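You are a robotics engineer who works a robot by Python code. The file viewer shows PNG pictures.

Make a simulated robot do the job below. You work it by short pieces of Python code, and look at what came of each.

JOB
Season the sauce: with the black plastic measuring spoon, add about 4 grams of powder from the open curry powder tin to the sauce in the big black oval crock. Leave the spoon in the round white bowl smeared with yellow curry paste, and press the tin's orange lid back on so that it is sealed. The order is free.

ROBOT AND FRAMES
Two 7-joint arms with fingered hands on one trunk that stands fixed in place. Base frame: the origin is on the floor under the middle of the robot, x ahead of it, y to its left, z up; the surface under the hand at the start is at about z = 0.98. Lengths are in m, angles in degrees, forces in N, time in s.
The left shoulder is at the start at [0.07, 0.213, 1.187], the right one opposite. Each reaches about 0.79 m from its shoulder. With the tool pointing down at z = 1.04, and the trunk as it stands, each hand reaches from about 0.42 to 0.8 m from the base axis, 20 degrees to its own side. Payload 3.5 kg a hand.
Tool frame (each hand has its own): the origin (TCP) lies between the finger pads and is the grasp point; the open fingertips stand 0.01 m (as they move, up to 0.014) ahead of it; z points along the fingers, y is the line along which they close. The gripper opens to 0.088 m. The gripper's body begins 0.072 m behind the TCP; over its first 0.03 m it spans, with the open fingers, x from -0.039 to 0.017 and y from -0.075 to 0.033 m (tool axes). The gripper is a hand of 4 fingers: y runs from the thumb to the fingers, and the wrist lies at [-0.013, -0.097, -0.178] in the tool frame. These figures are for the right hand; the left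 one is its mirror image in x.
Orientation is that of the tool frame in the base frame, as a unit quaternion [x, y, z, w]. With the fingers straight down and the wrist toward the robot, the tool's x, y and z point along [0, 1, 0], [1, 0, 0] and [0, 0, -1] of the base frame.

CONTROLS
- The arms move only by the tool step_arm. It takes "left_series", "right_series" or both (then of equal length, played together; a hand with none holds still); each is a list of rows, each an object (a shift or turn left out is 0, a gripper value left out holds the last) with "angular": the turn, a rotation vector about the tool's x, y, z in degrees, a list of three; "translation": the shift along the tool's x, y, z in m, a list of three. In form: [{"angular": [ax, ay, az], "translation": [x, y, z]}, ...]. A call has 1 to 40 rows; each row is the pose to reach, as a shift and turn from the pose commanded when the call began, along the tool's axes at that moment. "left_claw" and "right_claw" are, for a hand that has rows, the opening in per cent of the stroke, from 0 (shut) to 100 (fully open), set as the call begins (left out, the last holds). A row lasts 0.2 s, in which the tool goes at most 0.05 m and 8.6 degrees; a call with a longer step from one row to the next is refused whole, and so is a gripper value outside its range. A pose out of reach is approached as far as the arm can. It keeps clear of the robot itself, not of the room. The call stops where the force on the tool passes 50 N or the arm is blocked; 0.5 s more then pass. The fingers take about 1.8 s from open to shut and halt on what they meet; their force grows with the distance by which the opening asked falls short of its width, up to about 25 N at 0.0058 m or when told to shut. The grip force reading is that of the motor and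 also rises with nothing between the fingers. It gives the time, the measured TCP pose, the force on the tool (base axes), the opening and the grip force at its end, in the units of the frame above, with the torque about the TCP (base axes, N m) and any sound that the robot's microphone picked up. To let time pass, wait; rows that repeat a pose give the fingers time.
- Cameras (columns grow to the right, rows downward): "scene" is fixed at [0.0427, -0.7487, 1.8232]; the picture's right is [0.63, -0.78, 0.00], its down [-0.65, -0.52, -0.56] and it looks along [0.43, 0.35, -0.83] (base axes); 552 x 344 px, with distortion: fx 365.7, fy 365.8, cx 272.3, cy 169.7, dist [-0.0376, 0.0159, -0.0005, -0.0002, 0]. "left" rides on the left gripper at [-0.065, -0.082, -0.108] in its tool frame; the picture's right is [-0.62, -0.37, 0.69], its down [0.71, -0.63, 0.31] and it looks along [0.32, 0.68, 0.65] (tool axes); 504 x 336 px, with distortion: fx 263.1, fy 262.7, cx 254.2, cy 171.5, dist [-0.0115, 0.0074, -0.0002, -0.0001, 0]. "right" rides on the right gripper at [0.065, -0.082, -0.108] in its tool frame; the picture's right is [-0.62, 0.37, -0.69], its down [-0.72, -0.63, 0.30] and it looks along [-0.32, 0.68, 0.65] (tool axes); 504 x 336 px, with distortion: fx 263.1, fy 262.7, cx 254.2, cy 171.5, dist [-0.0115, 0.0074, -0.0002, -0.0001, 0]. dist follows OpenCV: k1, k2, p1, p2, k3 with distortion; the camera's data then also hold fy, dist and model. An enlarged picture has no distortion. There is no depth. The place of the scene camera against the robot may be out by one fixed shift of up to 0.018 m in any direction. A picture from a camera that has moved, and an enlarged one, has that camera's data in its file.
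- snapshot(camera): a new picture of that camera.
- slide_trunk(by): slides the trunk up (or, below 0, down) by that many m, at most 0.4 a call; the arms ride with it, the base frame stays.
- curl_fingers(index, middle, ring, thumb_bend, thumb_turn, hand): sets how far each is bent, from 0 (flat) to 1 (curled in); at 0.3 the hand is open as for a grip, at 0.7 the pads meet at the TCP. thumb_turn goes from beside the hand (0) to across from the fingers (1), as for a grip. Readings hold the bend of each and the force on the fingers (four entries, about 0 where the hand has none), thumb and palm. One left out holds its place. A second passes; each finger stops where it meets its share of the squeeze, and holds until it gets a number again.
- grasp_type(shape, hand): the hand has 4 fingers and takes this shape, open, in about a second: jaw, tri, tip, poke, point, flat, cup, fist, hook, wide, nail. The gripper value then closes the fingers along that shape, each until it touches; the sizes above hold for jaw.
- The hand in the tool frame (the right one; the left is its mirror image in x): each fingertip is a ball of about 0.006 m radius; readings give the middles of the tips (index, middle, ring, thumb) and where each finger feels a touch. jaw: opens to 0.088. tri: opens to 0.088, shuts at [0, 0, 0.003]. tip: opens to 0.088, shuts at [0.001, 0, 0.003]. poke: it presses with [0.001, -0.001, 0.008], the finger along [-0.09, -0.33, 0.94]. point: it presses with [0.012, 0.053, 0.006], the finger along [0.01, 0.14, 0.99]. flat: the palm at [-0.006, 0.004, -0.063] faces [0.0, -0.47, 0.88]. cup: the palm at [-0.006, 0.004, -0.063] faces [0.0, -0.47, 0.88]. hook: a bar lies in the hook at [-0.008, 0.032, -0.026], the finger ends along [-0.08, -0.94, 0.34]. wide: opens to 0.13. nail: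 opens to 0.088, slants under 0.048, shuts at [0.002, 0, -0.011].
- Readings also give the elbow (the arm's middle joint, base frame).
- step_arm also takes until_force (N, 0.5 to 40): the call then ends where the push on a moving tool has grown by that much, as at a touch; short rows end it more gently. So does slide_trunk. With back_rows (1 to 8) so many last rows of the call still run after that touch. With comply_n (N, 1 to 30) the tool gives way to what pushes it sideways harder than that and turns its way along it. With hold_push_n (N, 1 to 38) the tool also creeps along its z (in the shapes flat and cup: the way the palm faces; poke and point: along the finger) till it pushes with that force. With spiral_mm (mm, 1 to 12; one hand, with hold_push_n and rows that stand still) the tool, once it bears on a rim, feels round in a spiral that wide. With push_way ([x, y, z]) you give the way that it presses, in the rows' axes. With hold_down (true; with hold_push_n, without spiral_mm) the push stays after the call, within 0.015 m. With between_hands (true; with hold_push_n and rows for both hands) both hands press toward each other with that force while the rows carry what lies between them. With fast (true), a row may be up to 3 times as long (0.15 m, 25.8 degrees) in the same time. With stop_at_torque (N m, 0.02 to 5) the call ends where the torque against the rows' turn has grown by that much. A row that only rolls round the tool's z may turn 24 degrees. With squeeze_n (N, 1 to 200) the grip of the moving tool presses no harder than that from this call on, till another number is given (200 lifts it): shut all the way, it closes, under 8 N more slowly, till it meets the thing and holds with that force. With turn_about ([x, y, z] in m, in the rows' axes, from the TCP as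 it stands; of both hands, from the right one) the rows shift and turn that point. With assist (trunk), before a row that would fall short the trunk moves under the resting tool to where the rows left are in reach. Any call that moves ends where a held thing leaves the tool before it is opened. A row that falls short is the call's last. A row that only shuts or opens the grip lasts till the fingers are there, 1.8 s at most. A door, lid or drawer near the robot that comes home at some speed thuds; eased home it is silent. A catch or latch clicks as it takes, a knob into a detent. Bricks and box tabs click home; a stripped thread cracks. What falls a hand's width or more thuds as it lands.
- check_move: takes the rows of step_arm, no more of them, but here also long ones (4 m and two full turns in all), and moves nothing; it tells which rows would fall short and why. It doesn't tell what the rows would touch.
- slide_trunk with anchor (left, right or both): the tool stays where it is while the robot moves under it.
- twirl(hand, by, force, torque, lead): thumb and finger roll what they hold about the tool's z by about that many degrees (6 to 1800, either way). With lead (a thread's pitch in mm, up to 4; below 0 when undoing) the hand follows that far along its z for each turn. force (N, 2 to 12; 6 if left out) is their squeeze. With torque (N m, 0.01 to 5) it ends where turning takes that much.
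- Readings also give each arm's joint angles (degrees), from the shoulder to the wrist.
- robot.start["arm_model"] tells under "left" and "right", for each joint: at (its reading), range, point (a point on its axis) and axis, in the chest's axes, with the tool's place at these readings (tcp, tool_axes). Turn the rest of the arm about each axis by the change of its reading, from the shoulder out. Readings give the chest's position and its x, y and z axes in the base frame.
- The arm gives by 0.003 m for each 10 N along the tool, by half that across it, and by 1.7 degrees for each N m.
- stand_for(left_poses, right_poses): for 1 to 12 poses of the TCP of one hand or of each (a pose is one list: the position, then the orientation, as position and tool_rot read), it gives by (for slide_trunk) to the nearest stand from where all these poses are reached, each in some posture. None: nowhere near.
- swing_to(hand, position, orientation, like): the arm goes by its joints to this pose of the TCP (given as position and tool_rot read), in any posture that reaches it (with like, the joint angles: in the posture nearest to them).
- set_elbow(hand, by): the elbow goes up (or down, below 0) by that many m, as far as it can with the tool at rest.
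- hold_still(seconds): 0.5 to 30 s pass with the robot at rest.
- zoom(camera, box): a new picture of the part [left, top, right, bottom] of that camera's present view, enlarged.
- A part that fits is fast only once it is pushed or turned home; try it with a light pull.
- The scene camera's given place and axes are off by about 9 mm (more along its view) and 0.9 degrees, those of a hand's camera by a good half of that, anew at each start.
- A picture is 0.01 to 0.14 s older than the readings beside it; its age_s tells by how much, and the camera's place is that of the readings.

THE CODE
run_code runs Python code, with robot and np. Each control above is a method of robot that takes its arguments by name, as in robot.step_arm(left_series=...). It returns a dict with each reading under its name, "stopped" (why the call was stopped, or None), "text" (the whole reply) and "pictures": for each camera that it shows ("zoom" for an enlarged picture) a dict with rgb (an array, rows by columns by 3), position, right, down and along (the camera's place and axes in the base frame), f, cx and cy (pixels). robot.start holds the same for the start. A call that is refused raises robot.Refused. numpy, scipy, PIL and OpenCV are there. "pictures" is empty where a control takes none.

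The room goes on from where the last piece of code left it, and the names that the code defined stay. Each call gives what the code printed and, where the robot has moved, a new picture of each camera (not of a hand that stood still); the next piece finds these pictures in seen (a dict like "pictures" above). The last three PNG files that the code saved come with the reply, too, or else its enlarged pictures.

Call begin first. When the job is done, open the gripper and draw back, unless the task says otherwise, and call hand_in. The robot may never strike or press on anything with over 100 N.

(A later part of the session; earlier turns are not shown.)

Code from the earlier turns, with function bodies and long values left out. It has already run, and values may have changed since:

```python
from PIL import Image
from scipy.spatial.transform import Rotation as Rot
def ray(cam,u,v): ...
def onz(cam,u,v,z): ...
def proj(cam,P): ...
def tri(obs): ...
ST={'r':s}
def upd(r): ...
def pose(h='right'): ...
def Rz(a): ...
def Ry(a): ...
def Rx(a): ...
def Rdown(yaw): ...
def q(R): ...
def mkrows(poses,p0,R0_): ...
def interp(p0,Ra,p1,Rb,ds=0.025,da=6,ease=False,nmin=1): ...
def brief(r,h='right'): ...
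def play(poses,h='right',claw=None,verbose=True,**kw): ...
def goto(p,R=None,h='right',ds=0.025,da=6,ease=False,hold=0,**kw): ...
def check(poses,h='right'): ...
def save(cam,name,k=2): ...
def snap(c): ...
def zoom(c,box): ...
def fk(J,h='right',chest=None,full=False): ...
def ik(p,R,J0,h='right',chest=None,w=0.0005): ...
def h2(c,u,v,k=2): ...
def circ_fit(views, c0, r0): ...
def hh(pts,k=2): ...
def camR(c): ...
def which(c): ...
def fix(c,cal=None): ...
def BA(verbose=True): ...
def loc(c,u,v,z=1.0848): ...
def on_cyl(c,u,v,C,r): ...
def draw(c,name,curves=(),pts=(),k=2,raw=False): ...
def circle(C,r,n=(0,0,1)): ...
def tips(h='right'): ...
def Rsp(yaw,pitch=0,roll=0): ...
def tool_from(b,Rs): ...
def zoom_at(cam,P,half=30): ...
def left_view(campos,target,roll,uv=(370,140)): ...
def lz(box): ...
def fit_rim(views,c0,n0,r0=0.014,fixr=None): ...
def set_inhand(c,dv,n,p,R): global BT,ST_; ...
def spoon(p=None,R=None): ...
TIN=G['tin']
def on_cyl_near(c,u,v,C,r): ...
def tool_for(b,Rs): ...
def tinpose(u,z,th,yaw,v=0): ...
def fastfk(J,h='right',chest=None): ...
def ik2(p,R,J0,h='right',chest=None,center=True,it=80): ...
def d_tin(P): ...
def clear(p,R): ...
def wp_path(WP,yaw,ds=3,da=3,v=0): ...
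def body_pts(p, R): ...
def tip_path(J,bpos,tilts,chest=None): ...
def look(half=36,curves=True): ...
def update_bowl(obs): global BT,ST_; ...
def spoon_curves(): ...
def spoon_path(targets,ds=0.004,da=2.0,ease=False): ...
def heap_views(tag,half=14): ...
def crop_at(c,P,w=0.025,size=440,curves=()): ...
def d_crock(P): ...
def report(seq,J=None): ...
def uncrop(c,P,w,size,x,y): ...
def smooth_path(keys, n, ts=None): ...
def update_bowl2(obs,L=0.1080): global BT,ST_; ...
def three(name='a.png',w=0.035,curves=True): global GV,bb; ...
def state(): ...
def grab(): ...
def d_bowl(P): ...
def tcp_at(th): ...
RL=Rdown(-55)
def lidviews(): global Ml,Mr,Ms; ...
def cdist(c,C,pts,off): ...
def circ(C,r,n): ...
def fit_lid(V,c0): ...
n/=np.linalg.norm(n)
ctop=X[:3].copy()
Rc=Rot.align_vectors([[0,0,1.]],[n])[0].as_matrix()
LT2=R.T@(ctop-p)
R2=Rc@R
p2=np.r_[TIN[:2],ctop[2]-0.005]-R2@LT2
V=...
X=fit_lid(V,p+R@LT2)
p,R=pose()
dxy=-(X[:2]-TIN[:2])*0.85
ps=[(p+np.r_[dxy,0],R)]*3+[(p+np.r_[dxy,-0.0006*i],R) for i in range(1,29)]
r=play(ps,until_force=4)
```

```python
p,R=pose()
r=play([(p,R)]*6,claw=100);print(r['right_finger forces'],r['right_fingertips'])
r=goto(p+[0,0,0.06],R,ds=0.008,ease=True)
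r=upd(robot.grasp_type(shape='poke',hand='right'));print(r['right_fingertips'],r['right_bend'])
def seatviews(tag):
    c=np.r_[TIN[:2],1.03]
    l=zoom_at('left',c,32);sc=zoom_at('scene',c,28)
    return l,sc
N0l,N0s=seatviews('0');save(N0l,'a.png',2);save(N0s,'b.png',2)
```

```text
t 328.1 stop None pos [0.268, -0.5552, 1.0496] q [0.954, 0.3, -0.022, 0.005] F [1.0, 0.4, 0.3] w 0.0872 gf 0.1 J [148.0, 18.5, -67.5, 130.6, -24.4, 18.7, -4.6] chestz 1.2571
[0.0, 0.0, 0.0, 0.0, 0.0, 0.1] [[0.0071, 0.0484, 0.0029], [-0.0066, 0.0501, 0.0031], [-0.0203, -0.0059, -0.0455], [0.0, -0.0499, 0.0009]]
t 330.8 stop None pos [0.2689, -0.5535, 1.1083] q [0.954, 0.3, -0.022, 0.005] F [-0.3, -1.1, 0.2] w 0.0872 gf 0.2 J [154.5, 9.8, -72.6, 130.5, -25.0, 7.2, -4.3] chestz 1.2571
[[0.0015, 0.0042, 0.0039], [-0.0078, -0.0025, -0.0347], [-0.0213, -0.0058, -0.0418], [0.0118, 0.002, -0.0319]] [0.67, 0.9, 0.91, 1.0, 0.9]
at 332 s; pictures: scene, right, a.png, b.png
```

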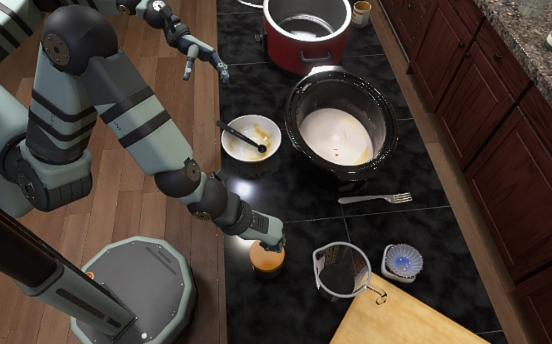

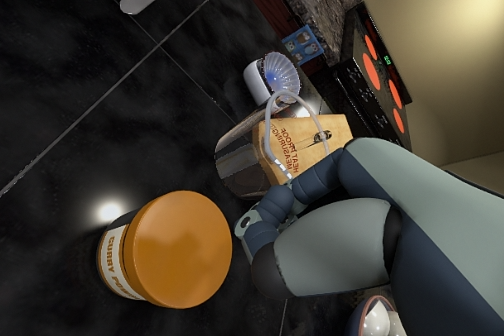

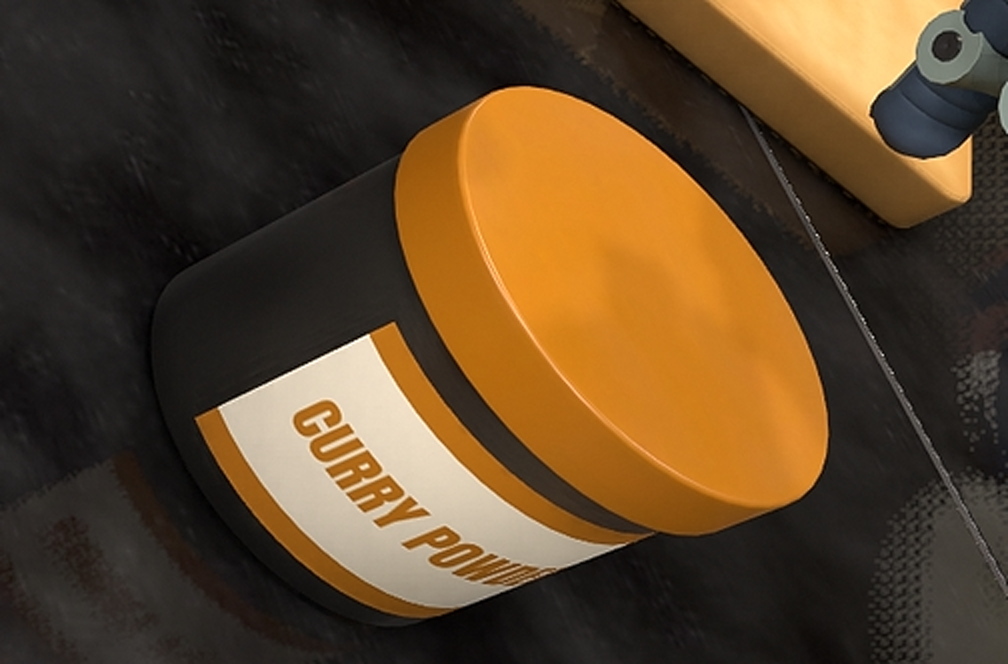

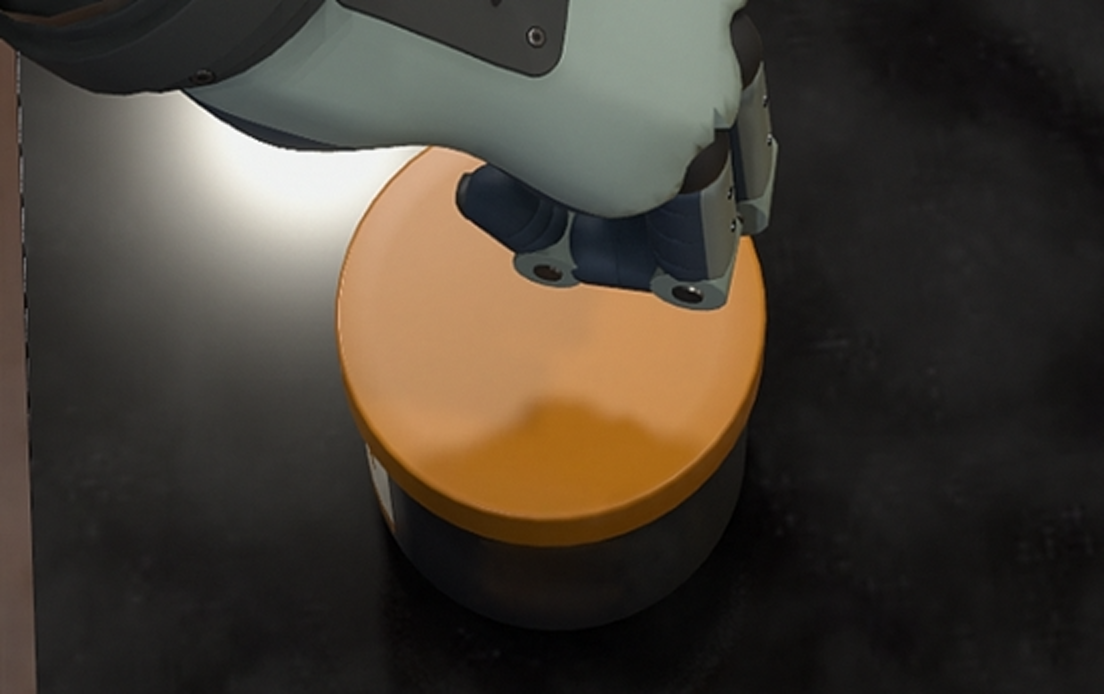

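```python
V=[dict(c=N0l,bot=[(397,170),(400,235),(425,300),(480,390),(555,470),(630,520),(700,535)],top=[(520,86),(600,112),(700,190),(790,310),(828,420),(815,478),(745,505),(650,465),(560,375),(490,260),(460,165)],pts={'lab1':(395,323),'lab2':(194,417)},base=[(152,350),(168,440),(225,530),(310,605),(380,627)]),
dict(c=N0s,top=[(337,320),(360,228),(420,153),(766,310),(745,405),(670,485),(550,520),(440,490),(365,415)],bot=[(365,440),(430,510),(500,541),(550,546),(630,532),(710,480)],base=[(400,548),(470,610),(555,630),(640,610),(715,545)])]
X0=fit_lid(V,TIN[:3]+[0,0,0.004])
fd=np.array([-0.09,-0.33,0.94]);fd/=np.linalg.norm(fd)
Rp0=Rdown(-55)
RP=Rot.align_vectors([[0,0,-1.]],[Rp0@fd])[0].as_matrix()@Rp0
tipT=np.array(ST['r']['right_fingertips'][0])
def poke_pose(z,d=(0,0)): return np.r_[X0[0]+d[0],X0[1]+d[1],z+0.006]-RP@tipT
print(check([(poke_pose(1.08),RP),(poke_pose(1.04),RP)])[:300])
def extra(r): return [l for l in r['text'].split('\n') if not l.startswith(('left_','right_','chest','trunk','time','right joints'))]
r=goto(poke_pose(1.085),RP,ds=0.008,da=3,ease=True)
r=goto(poke_pose(1.062),RP,ds=0.004,hold=2)
print(tips()[0])
r=goto(poke_pose(1.045),RP,ds=0.0007,until_force=4);print(tips()[0],r['right_finger forces'],extra(r))
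N1l,N1s=seatviews('1');save(N1l,'a.png',2);save(N1s,'b.png',2)
```

```text
lid top - tin rim mm [-0.76 -0.01  3.  ] tilt deg [-0.26 -0.57] h 0.0128 r 0.0386 off [ 4.4  0.  -2.2  1.7] rms 0.74
every row is in reach
right fingertips at the last pose, as now bent (base frame): [[0.267, -0.555, 1.047], [0.246, -0.546, 1.08], [0.232, -0.55, 1.083], [0.264, -0.54, 1.081]]
t 335.1 stop None pos [0.2621, -0.5513, 1.0949] q [0.939, 0.296, 0.095, 0.148] F [-0.2, 0.2, 0.0] w 0.0 gf 0.0 J [153.4, 24.2, -83.0, 142.2, -54.6, 39.5, -30.7] chestz 1.2574
t 336.9 stop None pos [0.2636, -0.5504, 1.0687] q [0.939, 0.297, 0.094, 0.147] F [0.6, 0.1, 0.5] w 0.0 gf 0.1 J [152.7, 30.7, -79.8, 141.2, -55.6, 44.3, -35.2] chestz 1.2574
[ 0.2668 -0.5505  1.0663]
t 340.8 stop stopped in row 17 (right hand): the force on the tool changed by as much as was asked; the commanded pose now lies on the row's line, as far along as the tool got pos [0.2645, -0.5526, 1.0598] q [0.939, 0.297, 0.094, 0.147] F [0.3, -0.6, 0.6] w 0.0 gf 0.0 J [152.5, 33.1, -78.9, 140.4, -56.0, 45.6, -36.8] chestz 1.2574
[ 0.2658 -0.5515  1.0576] [0.6, 0.0, 0.0, 0.0, 0.1, 0.1] ["stopped in row 17 (right hand): the force on the tool changed by as much as was asked; the commanded pose now lies on the row's line, as far along as the tool got"]
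at 341 s; pictures: scene, right, a.png, b.png
```

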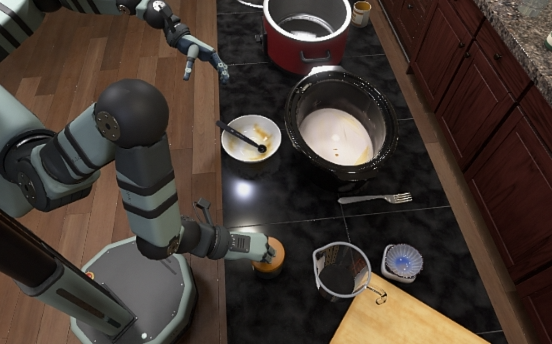

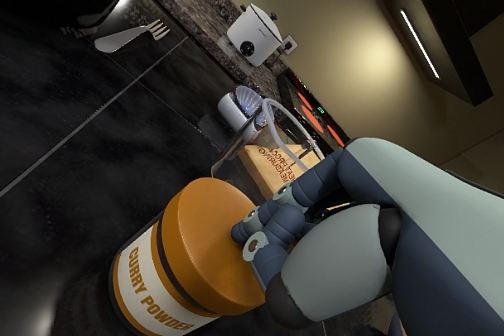

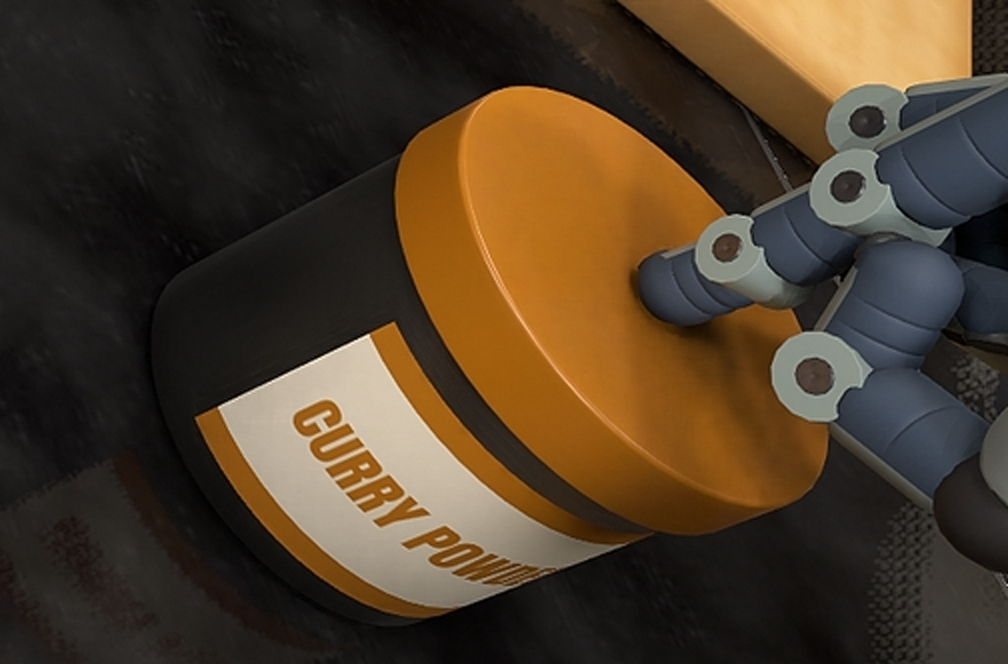

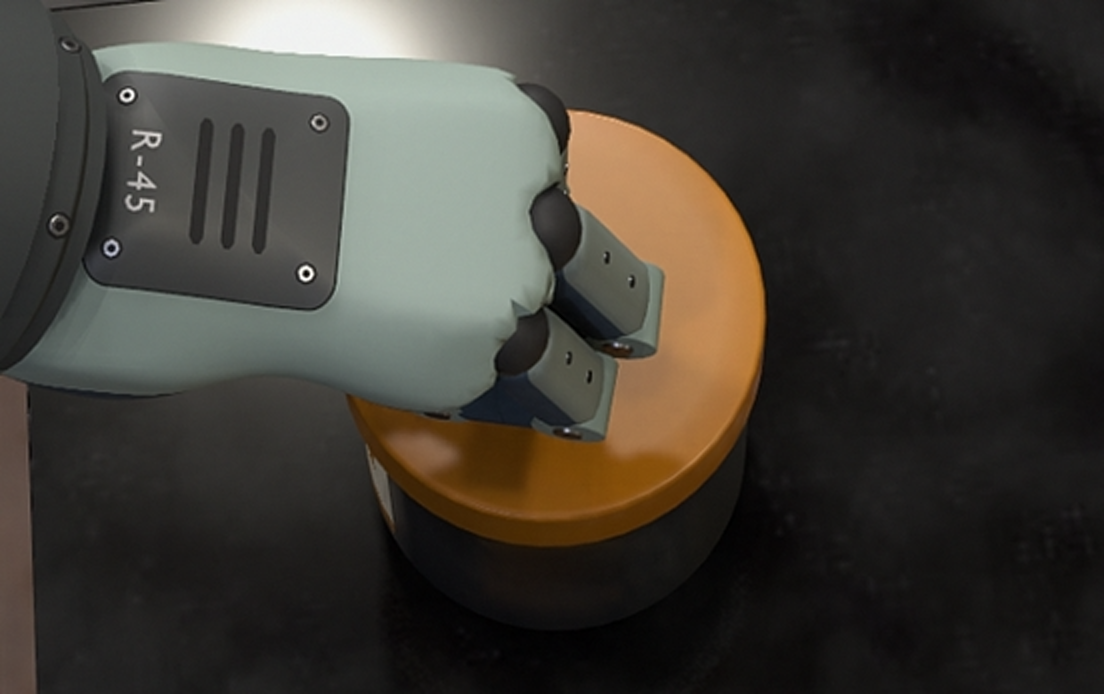

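```python
for Fp in (15,25):
    p,R=pose()
    r=play([(p,R)]*8,hold_push_n=Fp)
    print(Fp,tips()[0],r['right_finger forces'],r.get('right_mean force'),extra(r))
    if r['stopped']: break
N2l,N2s=seatviews('2');save(N2l,'a.png',2)
Image.fromarray(np.clip(np.abs(N2l['rgb'].astype(int)-N1l['rgb'].astype(int))*3,0,255).astype(np.uint8)).resize((1008,664)).save('b.png')
```

```text
t 342.6 stop None pos [0.2626, -0.5526, 1.058] q [0.938, 0.296, 0.098, 0.151] F [-0.2, 1.1, 13.5] w 0.0 gf 0.0 J [152.5, 34.2, -78.4, 140.1, -56.4, 46.4, -37.6] chestz 1.2562
15 [ 0.2649 -0.551   1.0559] [13.3, 0.0, 0.0, 0.0, 0.0, 0.1] [-0.35, 0.15, 13.76] []
t 344.9 stop None pos [0.2618, -0.5493, 1.0579] q [0.938, 0.295, 0.098, 0.156] F [-4.3, 4.6, 25.0] w 0.0 gf 0.0 J [152.6, 35.2, -78.1, 140.1, -57.0, 47.3, -38.9] chestz 1.2566
25 [ 0.2656 -0.5497  1.0559] [24.3, 0.0, 0.0, 0.0, 0.0, 0.0] [-2.75, 2.92, 23.08] []
at 345 s; pictures: scene, right, left, a.png, b.png
```

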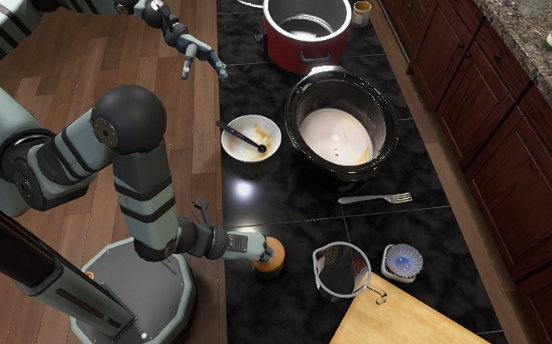

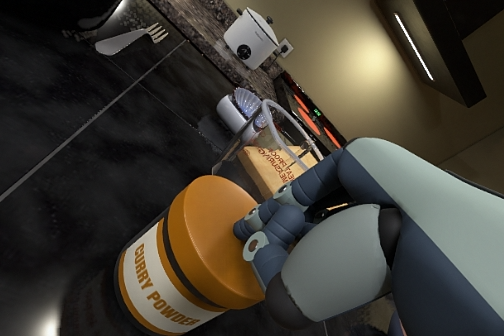

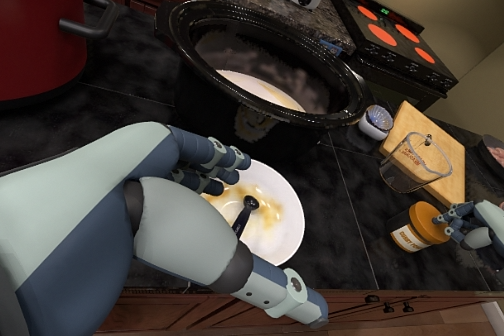

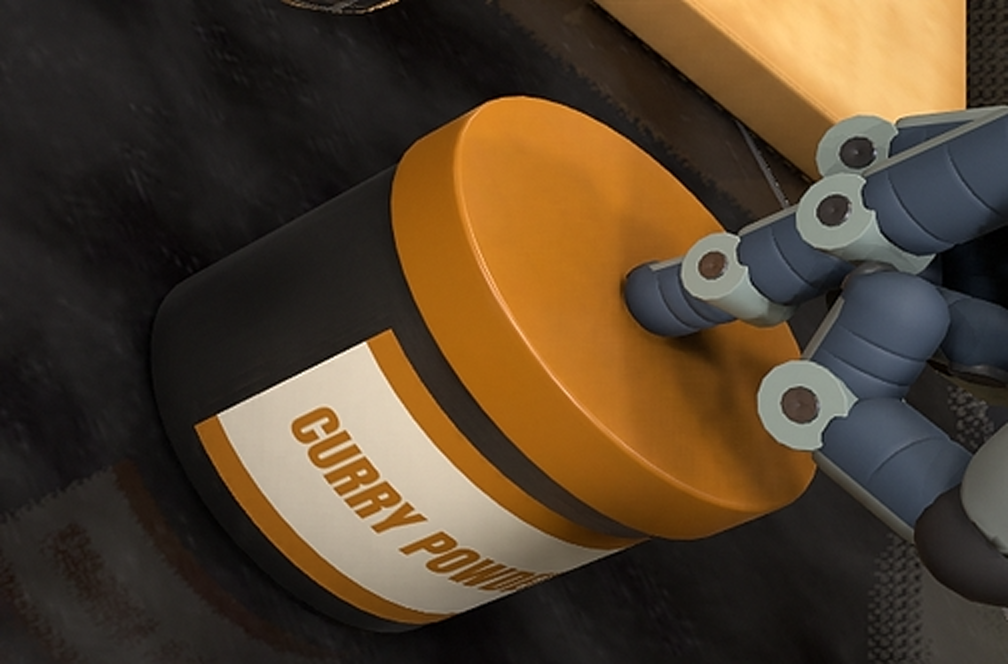

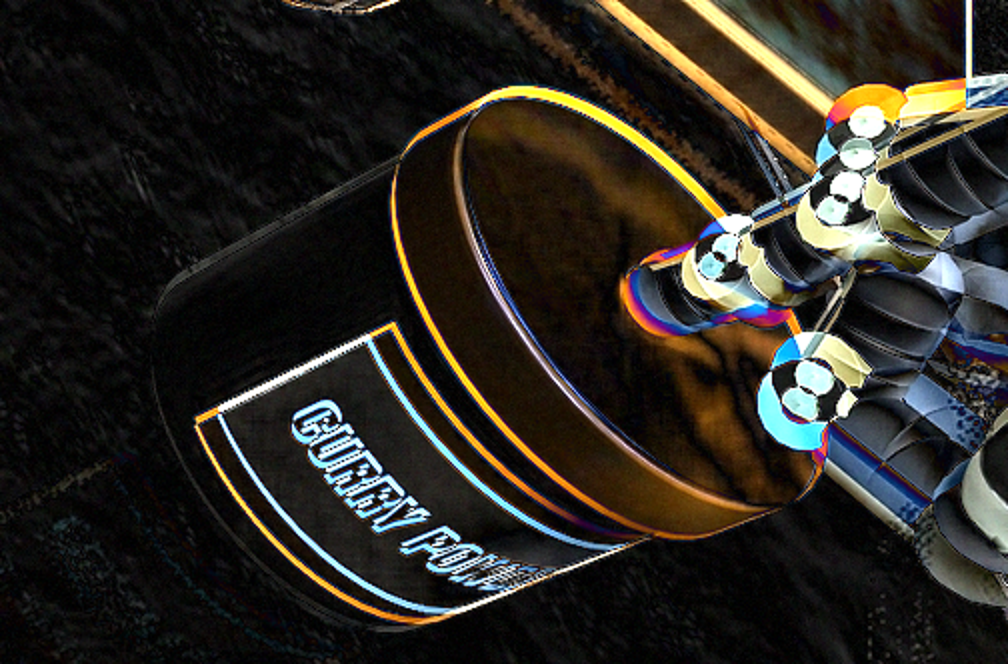

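```python
print(r['text'][-900:]); print([k for k in r.keys()])
p,R=pose()
r=play([(p+[0,0,0.002*i],R) for i in range(1,8)]);print(tips()[0],extra(r))
N3l,N3s=seatviews('3');save(N3l,'a.png',2)
```

```text
6, 1.8]
left_elbow: [0.3577, 0.2414, 1.3167]
right_position: [0.2618, -0.5493, 1.0579]
right_tool_rot: [0.938, 0.295, 0.098, 0.156]
right_force: [-4.3, 4.6, 25.0]
right_mean force: [-2.75, 2.92, 23.08]
right_moment: [-0.09, -0.16, -0.01]
right_width: 0.0
right_grasp_force: 0.0
right_shape: poke
right_bend: [0.69, 0.93, 0.95, 1.0, 1.0]
right_finger forces: [24.3, 0.0, 0.0, 0.0, 0.0, 0.0]
right_fingertips: [[0.0026, 0.0016, 0.003], [-0.0074, -0.0023, -0.04], [-0.0207, -0.0059, -0.0458], [0.0045, -0.0025, -0.0337]]
right_touch: [[-0.0001, 0.0047, 0.0088], -, -, -]
right_joint angles: [152.6, 35.2, -78.1, 140.1, -57.0, 47.3, -38.9]
right_elbow: [0.1808, -0.4054, 1.4514]
right joints allow a turn about the tool's z of: [0.0, -200.0]
trunk travel left (down, up): [-0.82, 0.02]
chest position: [0.0004, 0.0036, 1.2566]
chest axes: [[1.0, 0.0, -0.0001], [0.0, 1.0, -0.0027], [0.0001, 0.0027, 1.0]]
['stopped', 'text', 'time', 'left_position', 'left_tool_rot', 'left_force', 'left_mean force', 'left_moment', 'left_width', 'left_grasp_force', 'left_shape', 'left_bend', 'left_finger forces', 'left_fingertips', 'left_joint angles', 'left_elbow', 'right_position', 'right_tool_rot', 'right_force', 'right_mean force', 'right_moment', 'right_width', 'right_grasp_force', 'right_shape', 'right_bend', 'right_finger forces', 'right_fingertips', 'right_touch', 'right_joint angles', 'right_elbow', "right joints allow a turn about the tool's z of", 'trunk travel left (down, up)', 'chest position', 'chest axes', 'pictures']
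t 346.8 stop None pos [0.2643, -0.553, 1.0611] q [0.939, 0.296, 0.095, 0.145] F [0.1, -0.2, 0.1] w 0.0 gf 0.1 J [152.3, 32.6, -78.9, 140.3, -55.5, 45.1, -35.8] chestz 1.2555
[ 0.2686 -0.5568  1.0584] []
at 347 s; pictures: scene, right, left, a.png
```

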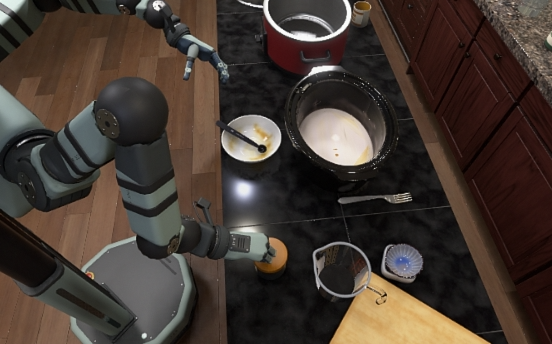

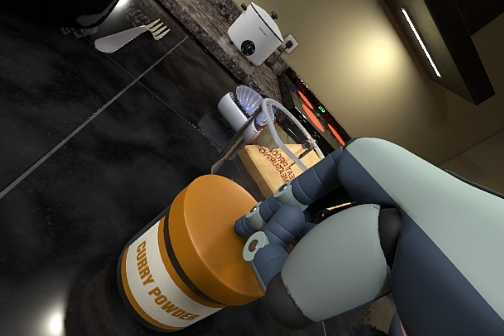

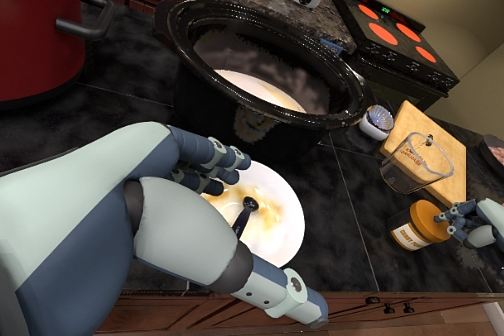

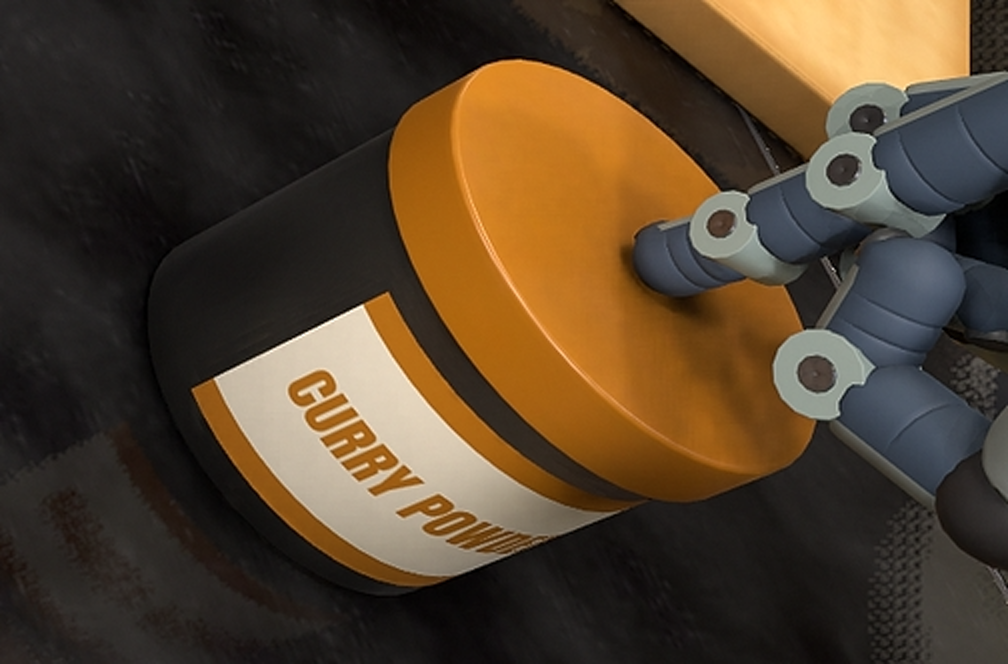

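```python
p,R=pose()
r=play([(p+[0,0,0.003*i],R) for i in range(1,6)]+[(p+[0,0,0.015],R)])
N4l,N4s=seatviews('4')
def orange_mask(c):
    im=c['rgb'].astype(int); return ((im[...,0]>im[...,2]+45)&(im[...,0]>70)).astype(np.uint8)
draw(N4s,'b.png',[circle(X0[:3],0.0383)]);draw(N4l,'a.png',[circle(X0[:3],0.0383)])
```

```text
t 348.1 stop None pos [0.2628, -0.5529, 1.0768] q [0.939, 0.297, 0.094, 0.144] F [-0.3, -0.3, 1.1] w 0.0 gf 0.0 J [152.6, 28.6, -80.4, 141.2, -54.7, 42.7, -32.8] chestz 1.2556
at 348 s; pictures: scene, right, b.png, a.png
```

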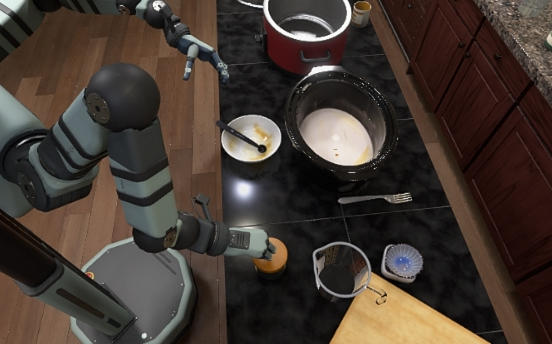

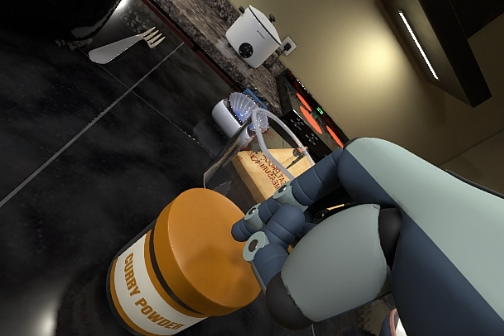

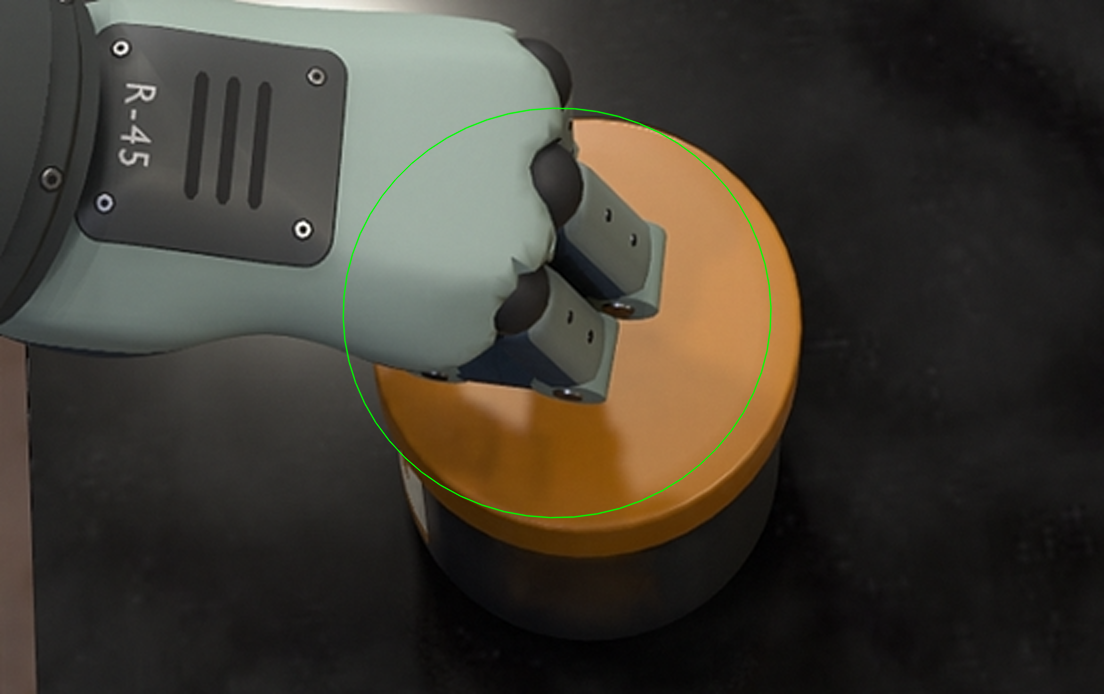

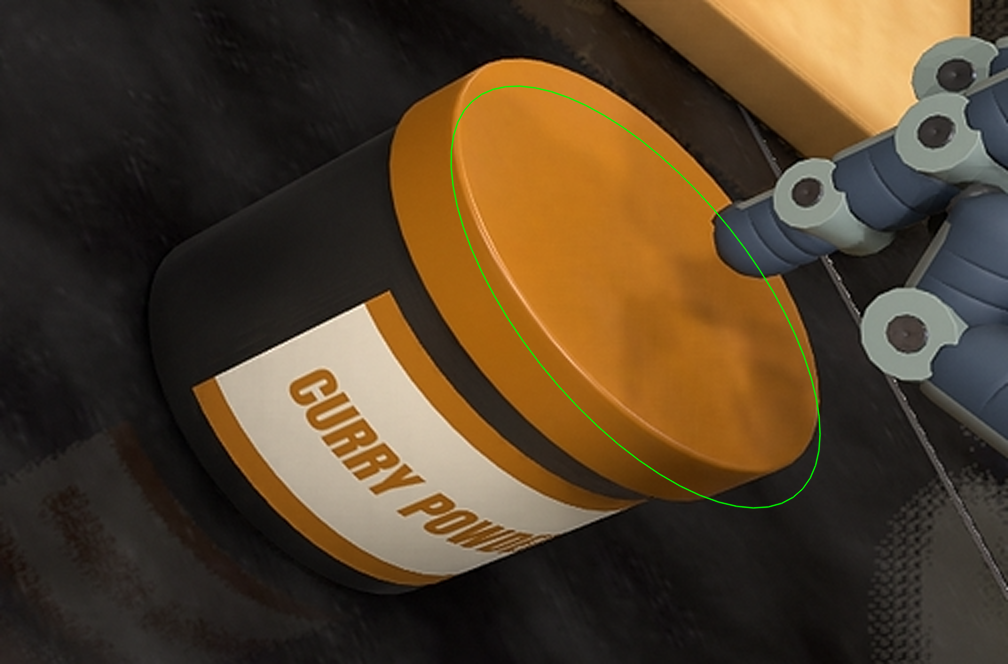

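```python
X0[0]+=0.0025;X0[1]-=0.0061
tipT=np.array([0.002,0.003,0.0035])
r=goto(poke_pose(1.057),RP,ds=0.003,hold=2);print(tips()[0])
p,R=pose()
lat_=np.array([-0.68,0.73,0])
ps=[(p+np.array([0,0,-0.001*i])+lat_*0.00018*max(i-10,0),R) for i in range(1,33)]
r=play(ps,until_force=36);print(tips()[0],r['right_finger forces'],r['right_touch'],extra(r))
N5l,N5s=seatviews('5');save(N5l,'a.png',2)
```

```text
t 349.8 stop None pos [0.2681, -0.5585, 1.0632] q [0.939, 0.297, 0.094, 0.144] F [0.4, -0.7, 0.5] w 0.0 gf 0.1 J [151.1, 31.3, -78.2, 138.9, -53.9, 44.4, -32.3] chestz 1.2556
[ 0.2714 -0.5588  1.0613]
t 355.2 stop stopped in row 25 (right hand): the force on the tool changed by as much as was asked; the commanded pose now lies on the row's line, as far along as the tool got pos [0.2665, -0.561, 1.0608] q [0.936, 0.293, 0.102, 0.166] F [-0.8, -3.0, 7.6] w 0.0 gf 0.1 J [152.7, 35.4, -78.2, 139.0, -57.6, 47.9, -38.9] chestz 1.2563
[ 0.2682 -0.5545  1.0588] [7.3, 0.1, 0.1, 0.1, 0.0, 0.0] [[0.0029, -0.0024, 0.0067], None, None, None] ["stopped in row 25 (right hand): the force on the tool changed by as much as was asked; the commanded pose now lies on the row's line, as far along as the tool got"]
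at 355 s; pictures: scene, right, a.png
```

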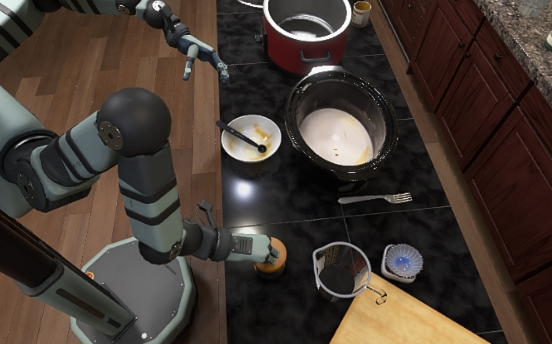

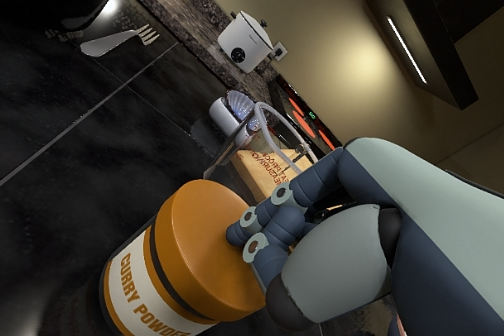

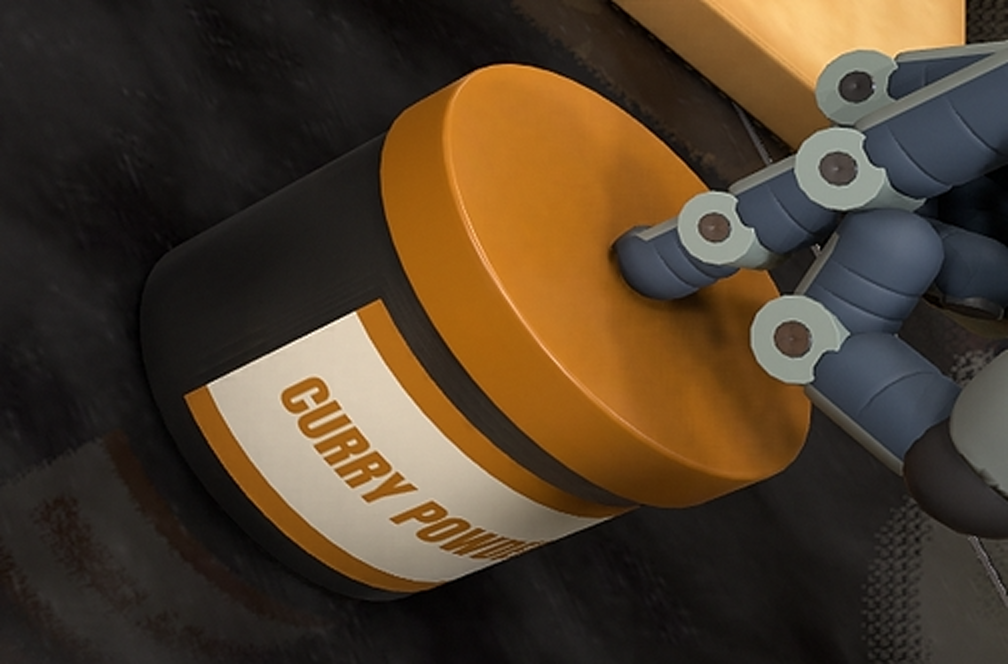

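```python
p,R=pose()
r=play([(p+[0,0,0.003*i],R) for i in range(1,8)]);print(extra(r))
r=goto([X0[0],X0[1],1.105],RL,ds=0.01,da=4,ease=True)
r=upd(robot.grasp_type(shape='tri',hand='right'))
p,R=pose();r=play([(p,R)]*4,claw=100);print(r['right_fingertips'])
N6l,N6s=seatviews('6');draw(N6s,'b.png',[circle(X0[:3],0.0383)]);draw(N6l,'a.png',[circle(X0[:3],0.0383)])
N6r=zoom('right',[80,160,290,330]);draw(N6r,'c.png',[circle(X0[:3]-[0,0,0.002],0.0383)])
```

```text
t 357.1 stop None pos [0.2672, -0.5592, 1.0748] q [0.937, 0.294, 0.102, 0.161] F [0.9, 0.7, 0.6] w 0.0 gf 0.1 J [153.0, 30.6, -80.1, 140.1, -56.3, 44.6, -34.8] chestz 1.2565
[]
t 359.2 stop None pos [0.2706, -0.561, 1.1075] q [0.954, 0.3, 0.001, 0.0] F [-0.9, -0.2, -0.4] w 0.0 gf 0.1 J [143.8, 10.1, -81.2, 128.3, -41.5, 8.4, -2.1] chestz 1.2565
t 361.1 stop None pos [0.2708, -0.5609, 1.1074] q [0.954, 0.3, 0.001, 0.0] F [0.3, -0.2, 1.0] w 0.0815 gf 0.0 J [143.8, 10.1, -81.1, 128.3, -41.5, 8.4, -2.1] chestz 1.2565
[[0.0065, 0.0461, 0.0031], [-0.0067, 0.0499, 0.0029], [-0.0207, -0.0059, -0.0458], [-0.0004, -0.05, 0.001]]
at 362 s; pictures: scene, right, b.png, a.png, c.png
```

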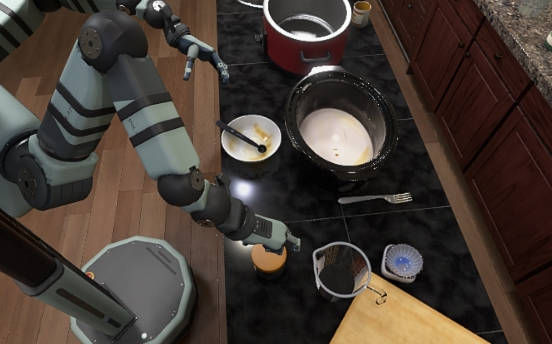

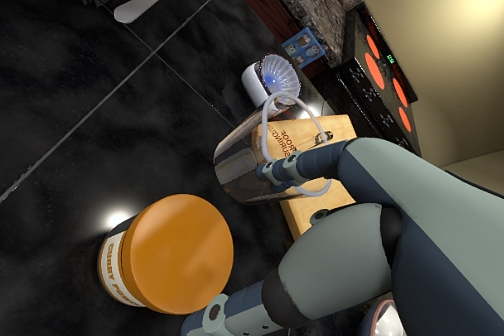

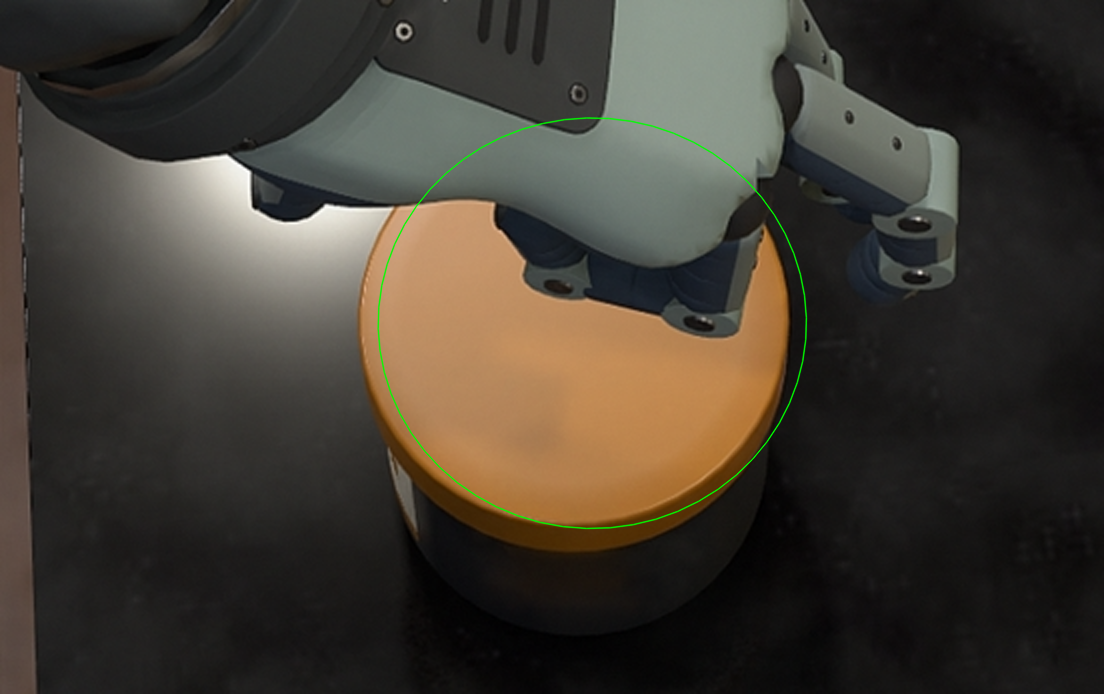

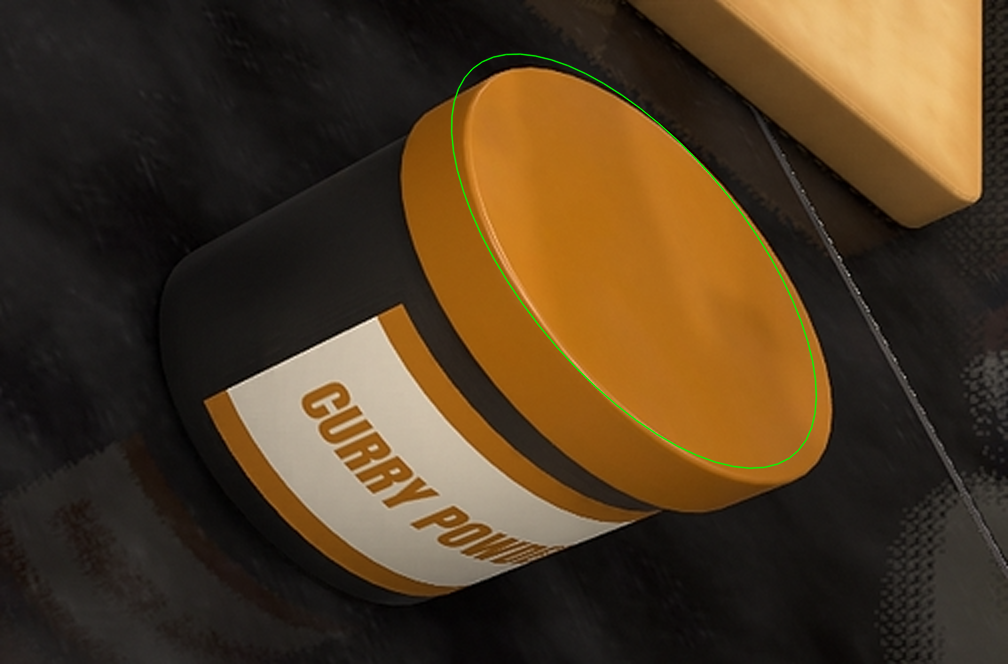

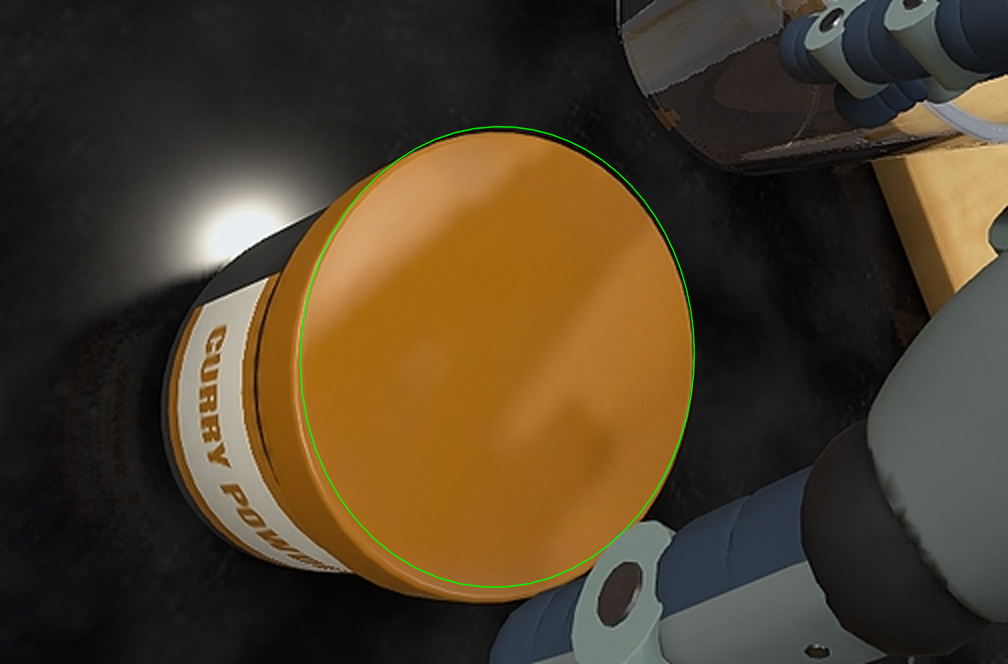

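```python
c2=np.array([0.2686,-0.5585,0])+RL[:,1]*0.0012
r=goto(c2+[0,0,1.068],RL,ds=0.006,ease=True,hold=1);print(r['right_fingertips'])
r=goto(c2+[0,0,1.049],RL,ds=0.0015,until_force=3,hold=1);print(r['right_finger forces'])
if not r['stopped']:
    p,R=pose()
    r=play([(p,R)]*7,claw=0,squeeze_n=12);print(r['right_finger forces'],r['right_touch'])
    P0l,P0s=seatviews('p0');save(P0l,'a.png',2)
    p,R=pose()
    r=play([(p+[0,0,0.001*i],R) for i in range(1,9)]+[(p+[0,0,0.008],R)]*6);print(r['right_finger forces'],r.get('right_mean force'),extra(r))
    P1l,P1s=seatviews('p1');save(P1l,'b.png',2)
```

```text
t 366.3 stop None pos [0.2686, -0.5597, 1.069] q [0.954, 0.3, 0.001, 0.0] F [-0.2, -0.6, 0.8] w 0.0815 gf 0.1 J [140.4, 15.0, -76.8, 129.2, -40.4, 15.9, -3.2] chestz 1.2565
[[0.0075, 0.0485, 0.0026], [-0.0067, 0.0499, 0.0029], [-0.0207, -0.0059, -0.0458], [-0.0004, -0.05, 0.001]]
t 369.5 stop None pos [0.2687, -0.56, 1.0476] q [0.953, 0.302, -0.002, 0.0] F [0.2, -0.3, 0.2] w 0.0815 gf 0.0 J [138.0, 17.6, -74.0, 128.7, -39.6, 19.3, -3.3] chestz 1.2565
[0.0, 0.0, 0.0, 0.1, 0.0, 0.1]
t 371.7 stop None pos [0.2686, -0.56, 1.048] q [0.953, 0.302, -0.002, 0.0] F [-0.6, -0.2, 0.6] w 0.075 gf 11.8 J [138.1, 17.6, -74.1, 128.7, -39.6, 19.3, -3.3] chestz 1.2565
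[3.6, 6.6, 0.0, 0.0, 10.7, 0.1] [[0.0079, 0.0382, -0.0051], [-0.0073, 0.0369, 0.0026], None, [0.0013, -0.0386, -0.0029]]
t 374.6 stop None pos [0.2692, -0.5578, 1.0549] q [0.953, 0.302, -0.002, 0.0] F [-0.6, 0.4, -1.6] w 0.0755 gf 11.8 J [139.0, 16.4, -75.0, 129.2, -39.8, 18.1, -3.4] chestz 1.2565
[3.8, 6.6, 0.0, 0.0, 10.6, 0.0] [-0.12, 0.01, -0.88] []
at 375 s; pictures: scene, right, a.png, b.png
```

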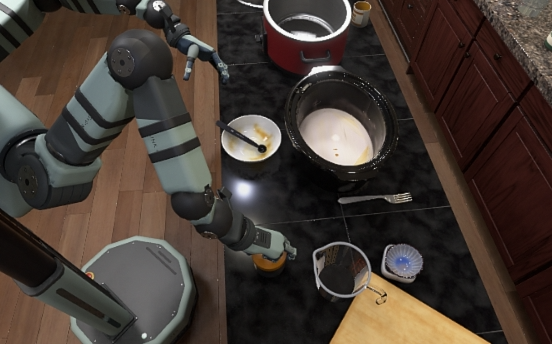

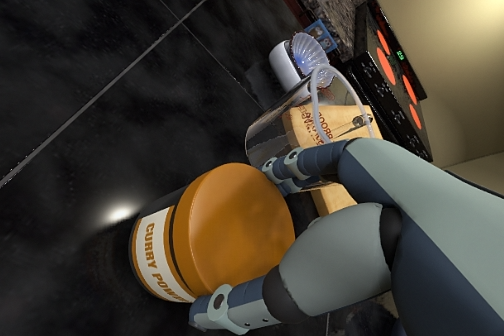

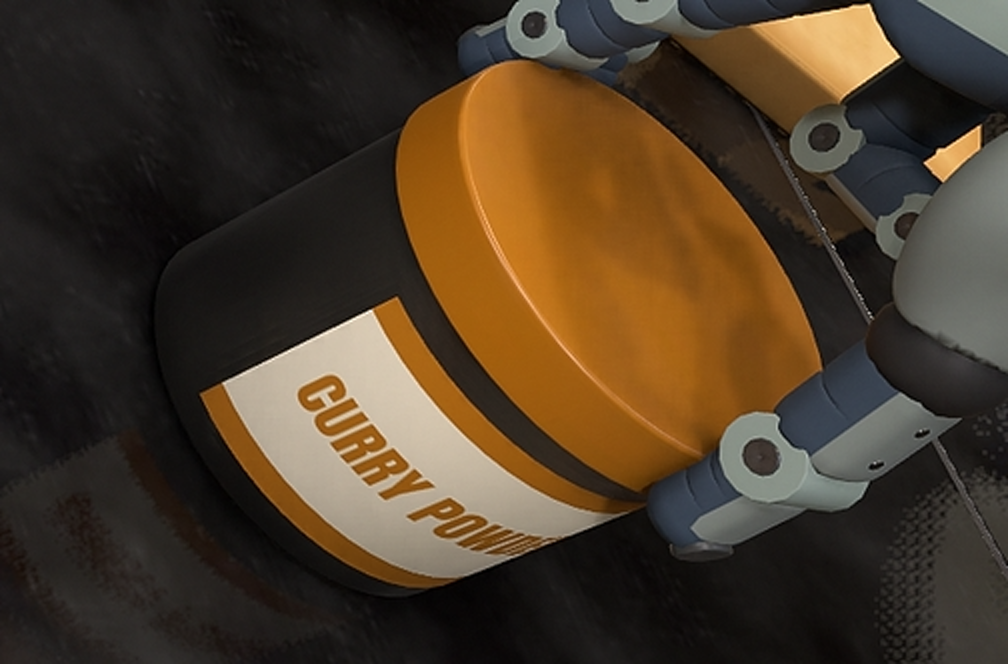

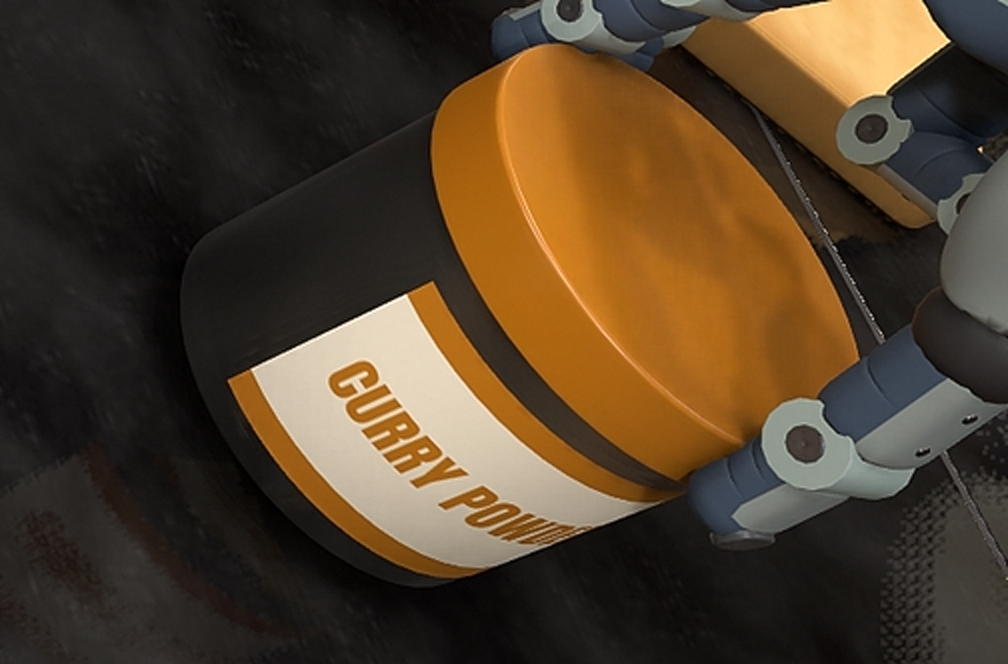

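```python
p,R=pose()
d=np.array([-0.0003,0.002,0])
r=play([(p+d,R)]*2+[(p+d+[0,0,-0.0007*i],R) for i in range(1,21)],until_force=3);print(extra(r))
p,R=pose()
r=play([(p,R)]*6,claw=100);print(r['right_finger forces'],extra(r))
if max(r['right_finger forces'])<0.6:
    r=goto(p+[0,0,0.03],R,ds=0.005);print(r['right_finger forces'])
    r=goto([0.27,-0.47,1.24],Rdown(-50),ds=0.02,ease=True)
Q1l,Q1s=seatviews('q');save(Q1l,'a.png',2);save(Q1s,'b.png',2)
```

```text
t 378.8 stop stopped in row 18 (right hand): the force on the tool changed by as much as was asked; the commanded pose now lies on the row's line, as far along as the tool got pos [0.2694, -0.5564, 1.0476] q [0.953, 0.302, -0.002, 0.0] F [-0.5, -0.5, -0.1] w 0.0735 gf 11.9 J [137.2, 16.9, -74.4, 129.3, -40.5, 19.7, -3.1] chestz 1.2566
["stopped in row 18 (right hand): the force on the tool changed by as much as was asked; the commanded pose now lies on the row's line, as far along as the tool got"]
t 384.9 stop None pos [0.2706, -0.5567, 1.0479] q [0.953, 0.302, -0.002, 0.0] F [-1.0, 0.4, -0.2] w 0.0826 gf 0.0 J [137.2, 17.1, -74.3, 129.2, -40.5, 19.8, -3.2] chestz 1.2566
[0.0, 0.1, 0.0, 0.1, 0.0, 0.1] []
t 386.5 stop None pos [0.2675, -0.5562, 1.0775] q [0.953, 0.302, -0.002, 0.0] F [0.3, -1.1, 0.5] w 0.0826 gf 0.0 J [140.8, 13.2, -78.3, 129.9, -41.4, 14.3, -3.6] chestz 1.2566
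[0.1, 0.0, 0.0, 0.0, 0.0, 0.0]
t 389.7 stop None pos [0.2692, -0.4686, 1.2404] q [0.94, 0.342, -0.001, 0.0] F [0.6, -0.4, -0.6] w 0.0826 gf 0.1 J [153.1, -18.9, -94.1, 134.3, -49.8, -18.6, 0.2] chestz 1.2574
at 390 s; pictures: scene, right, a.png, b.png
```

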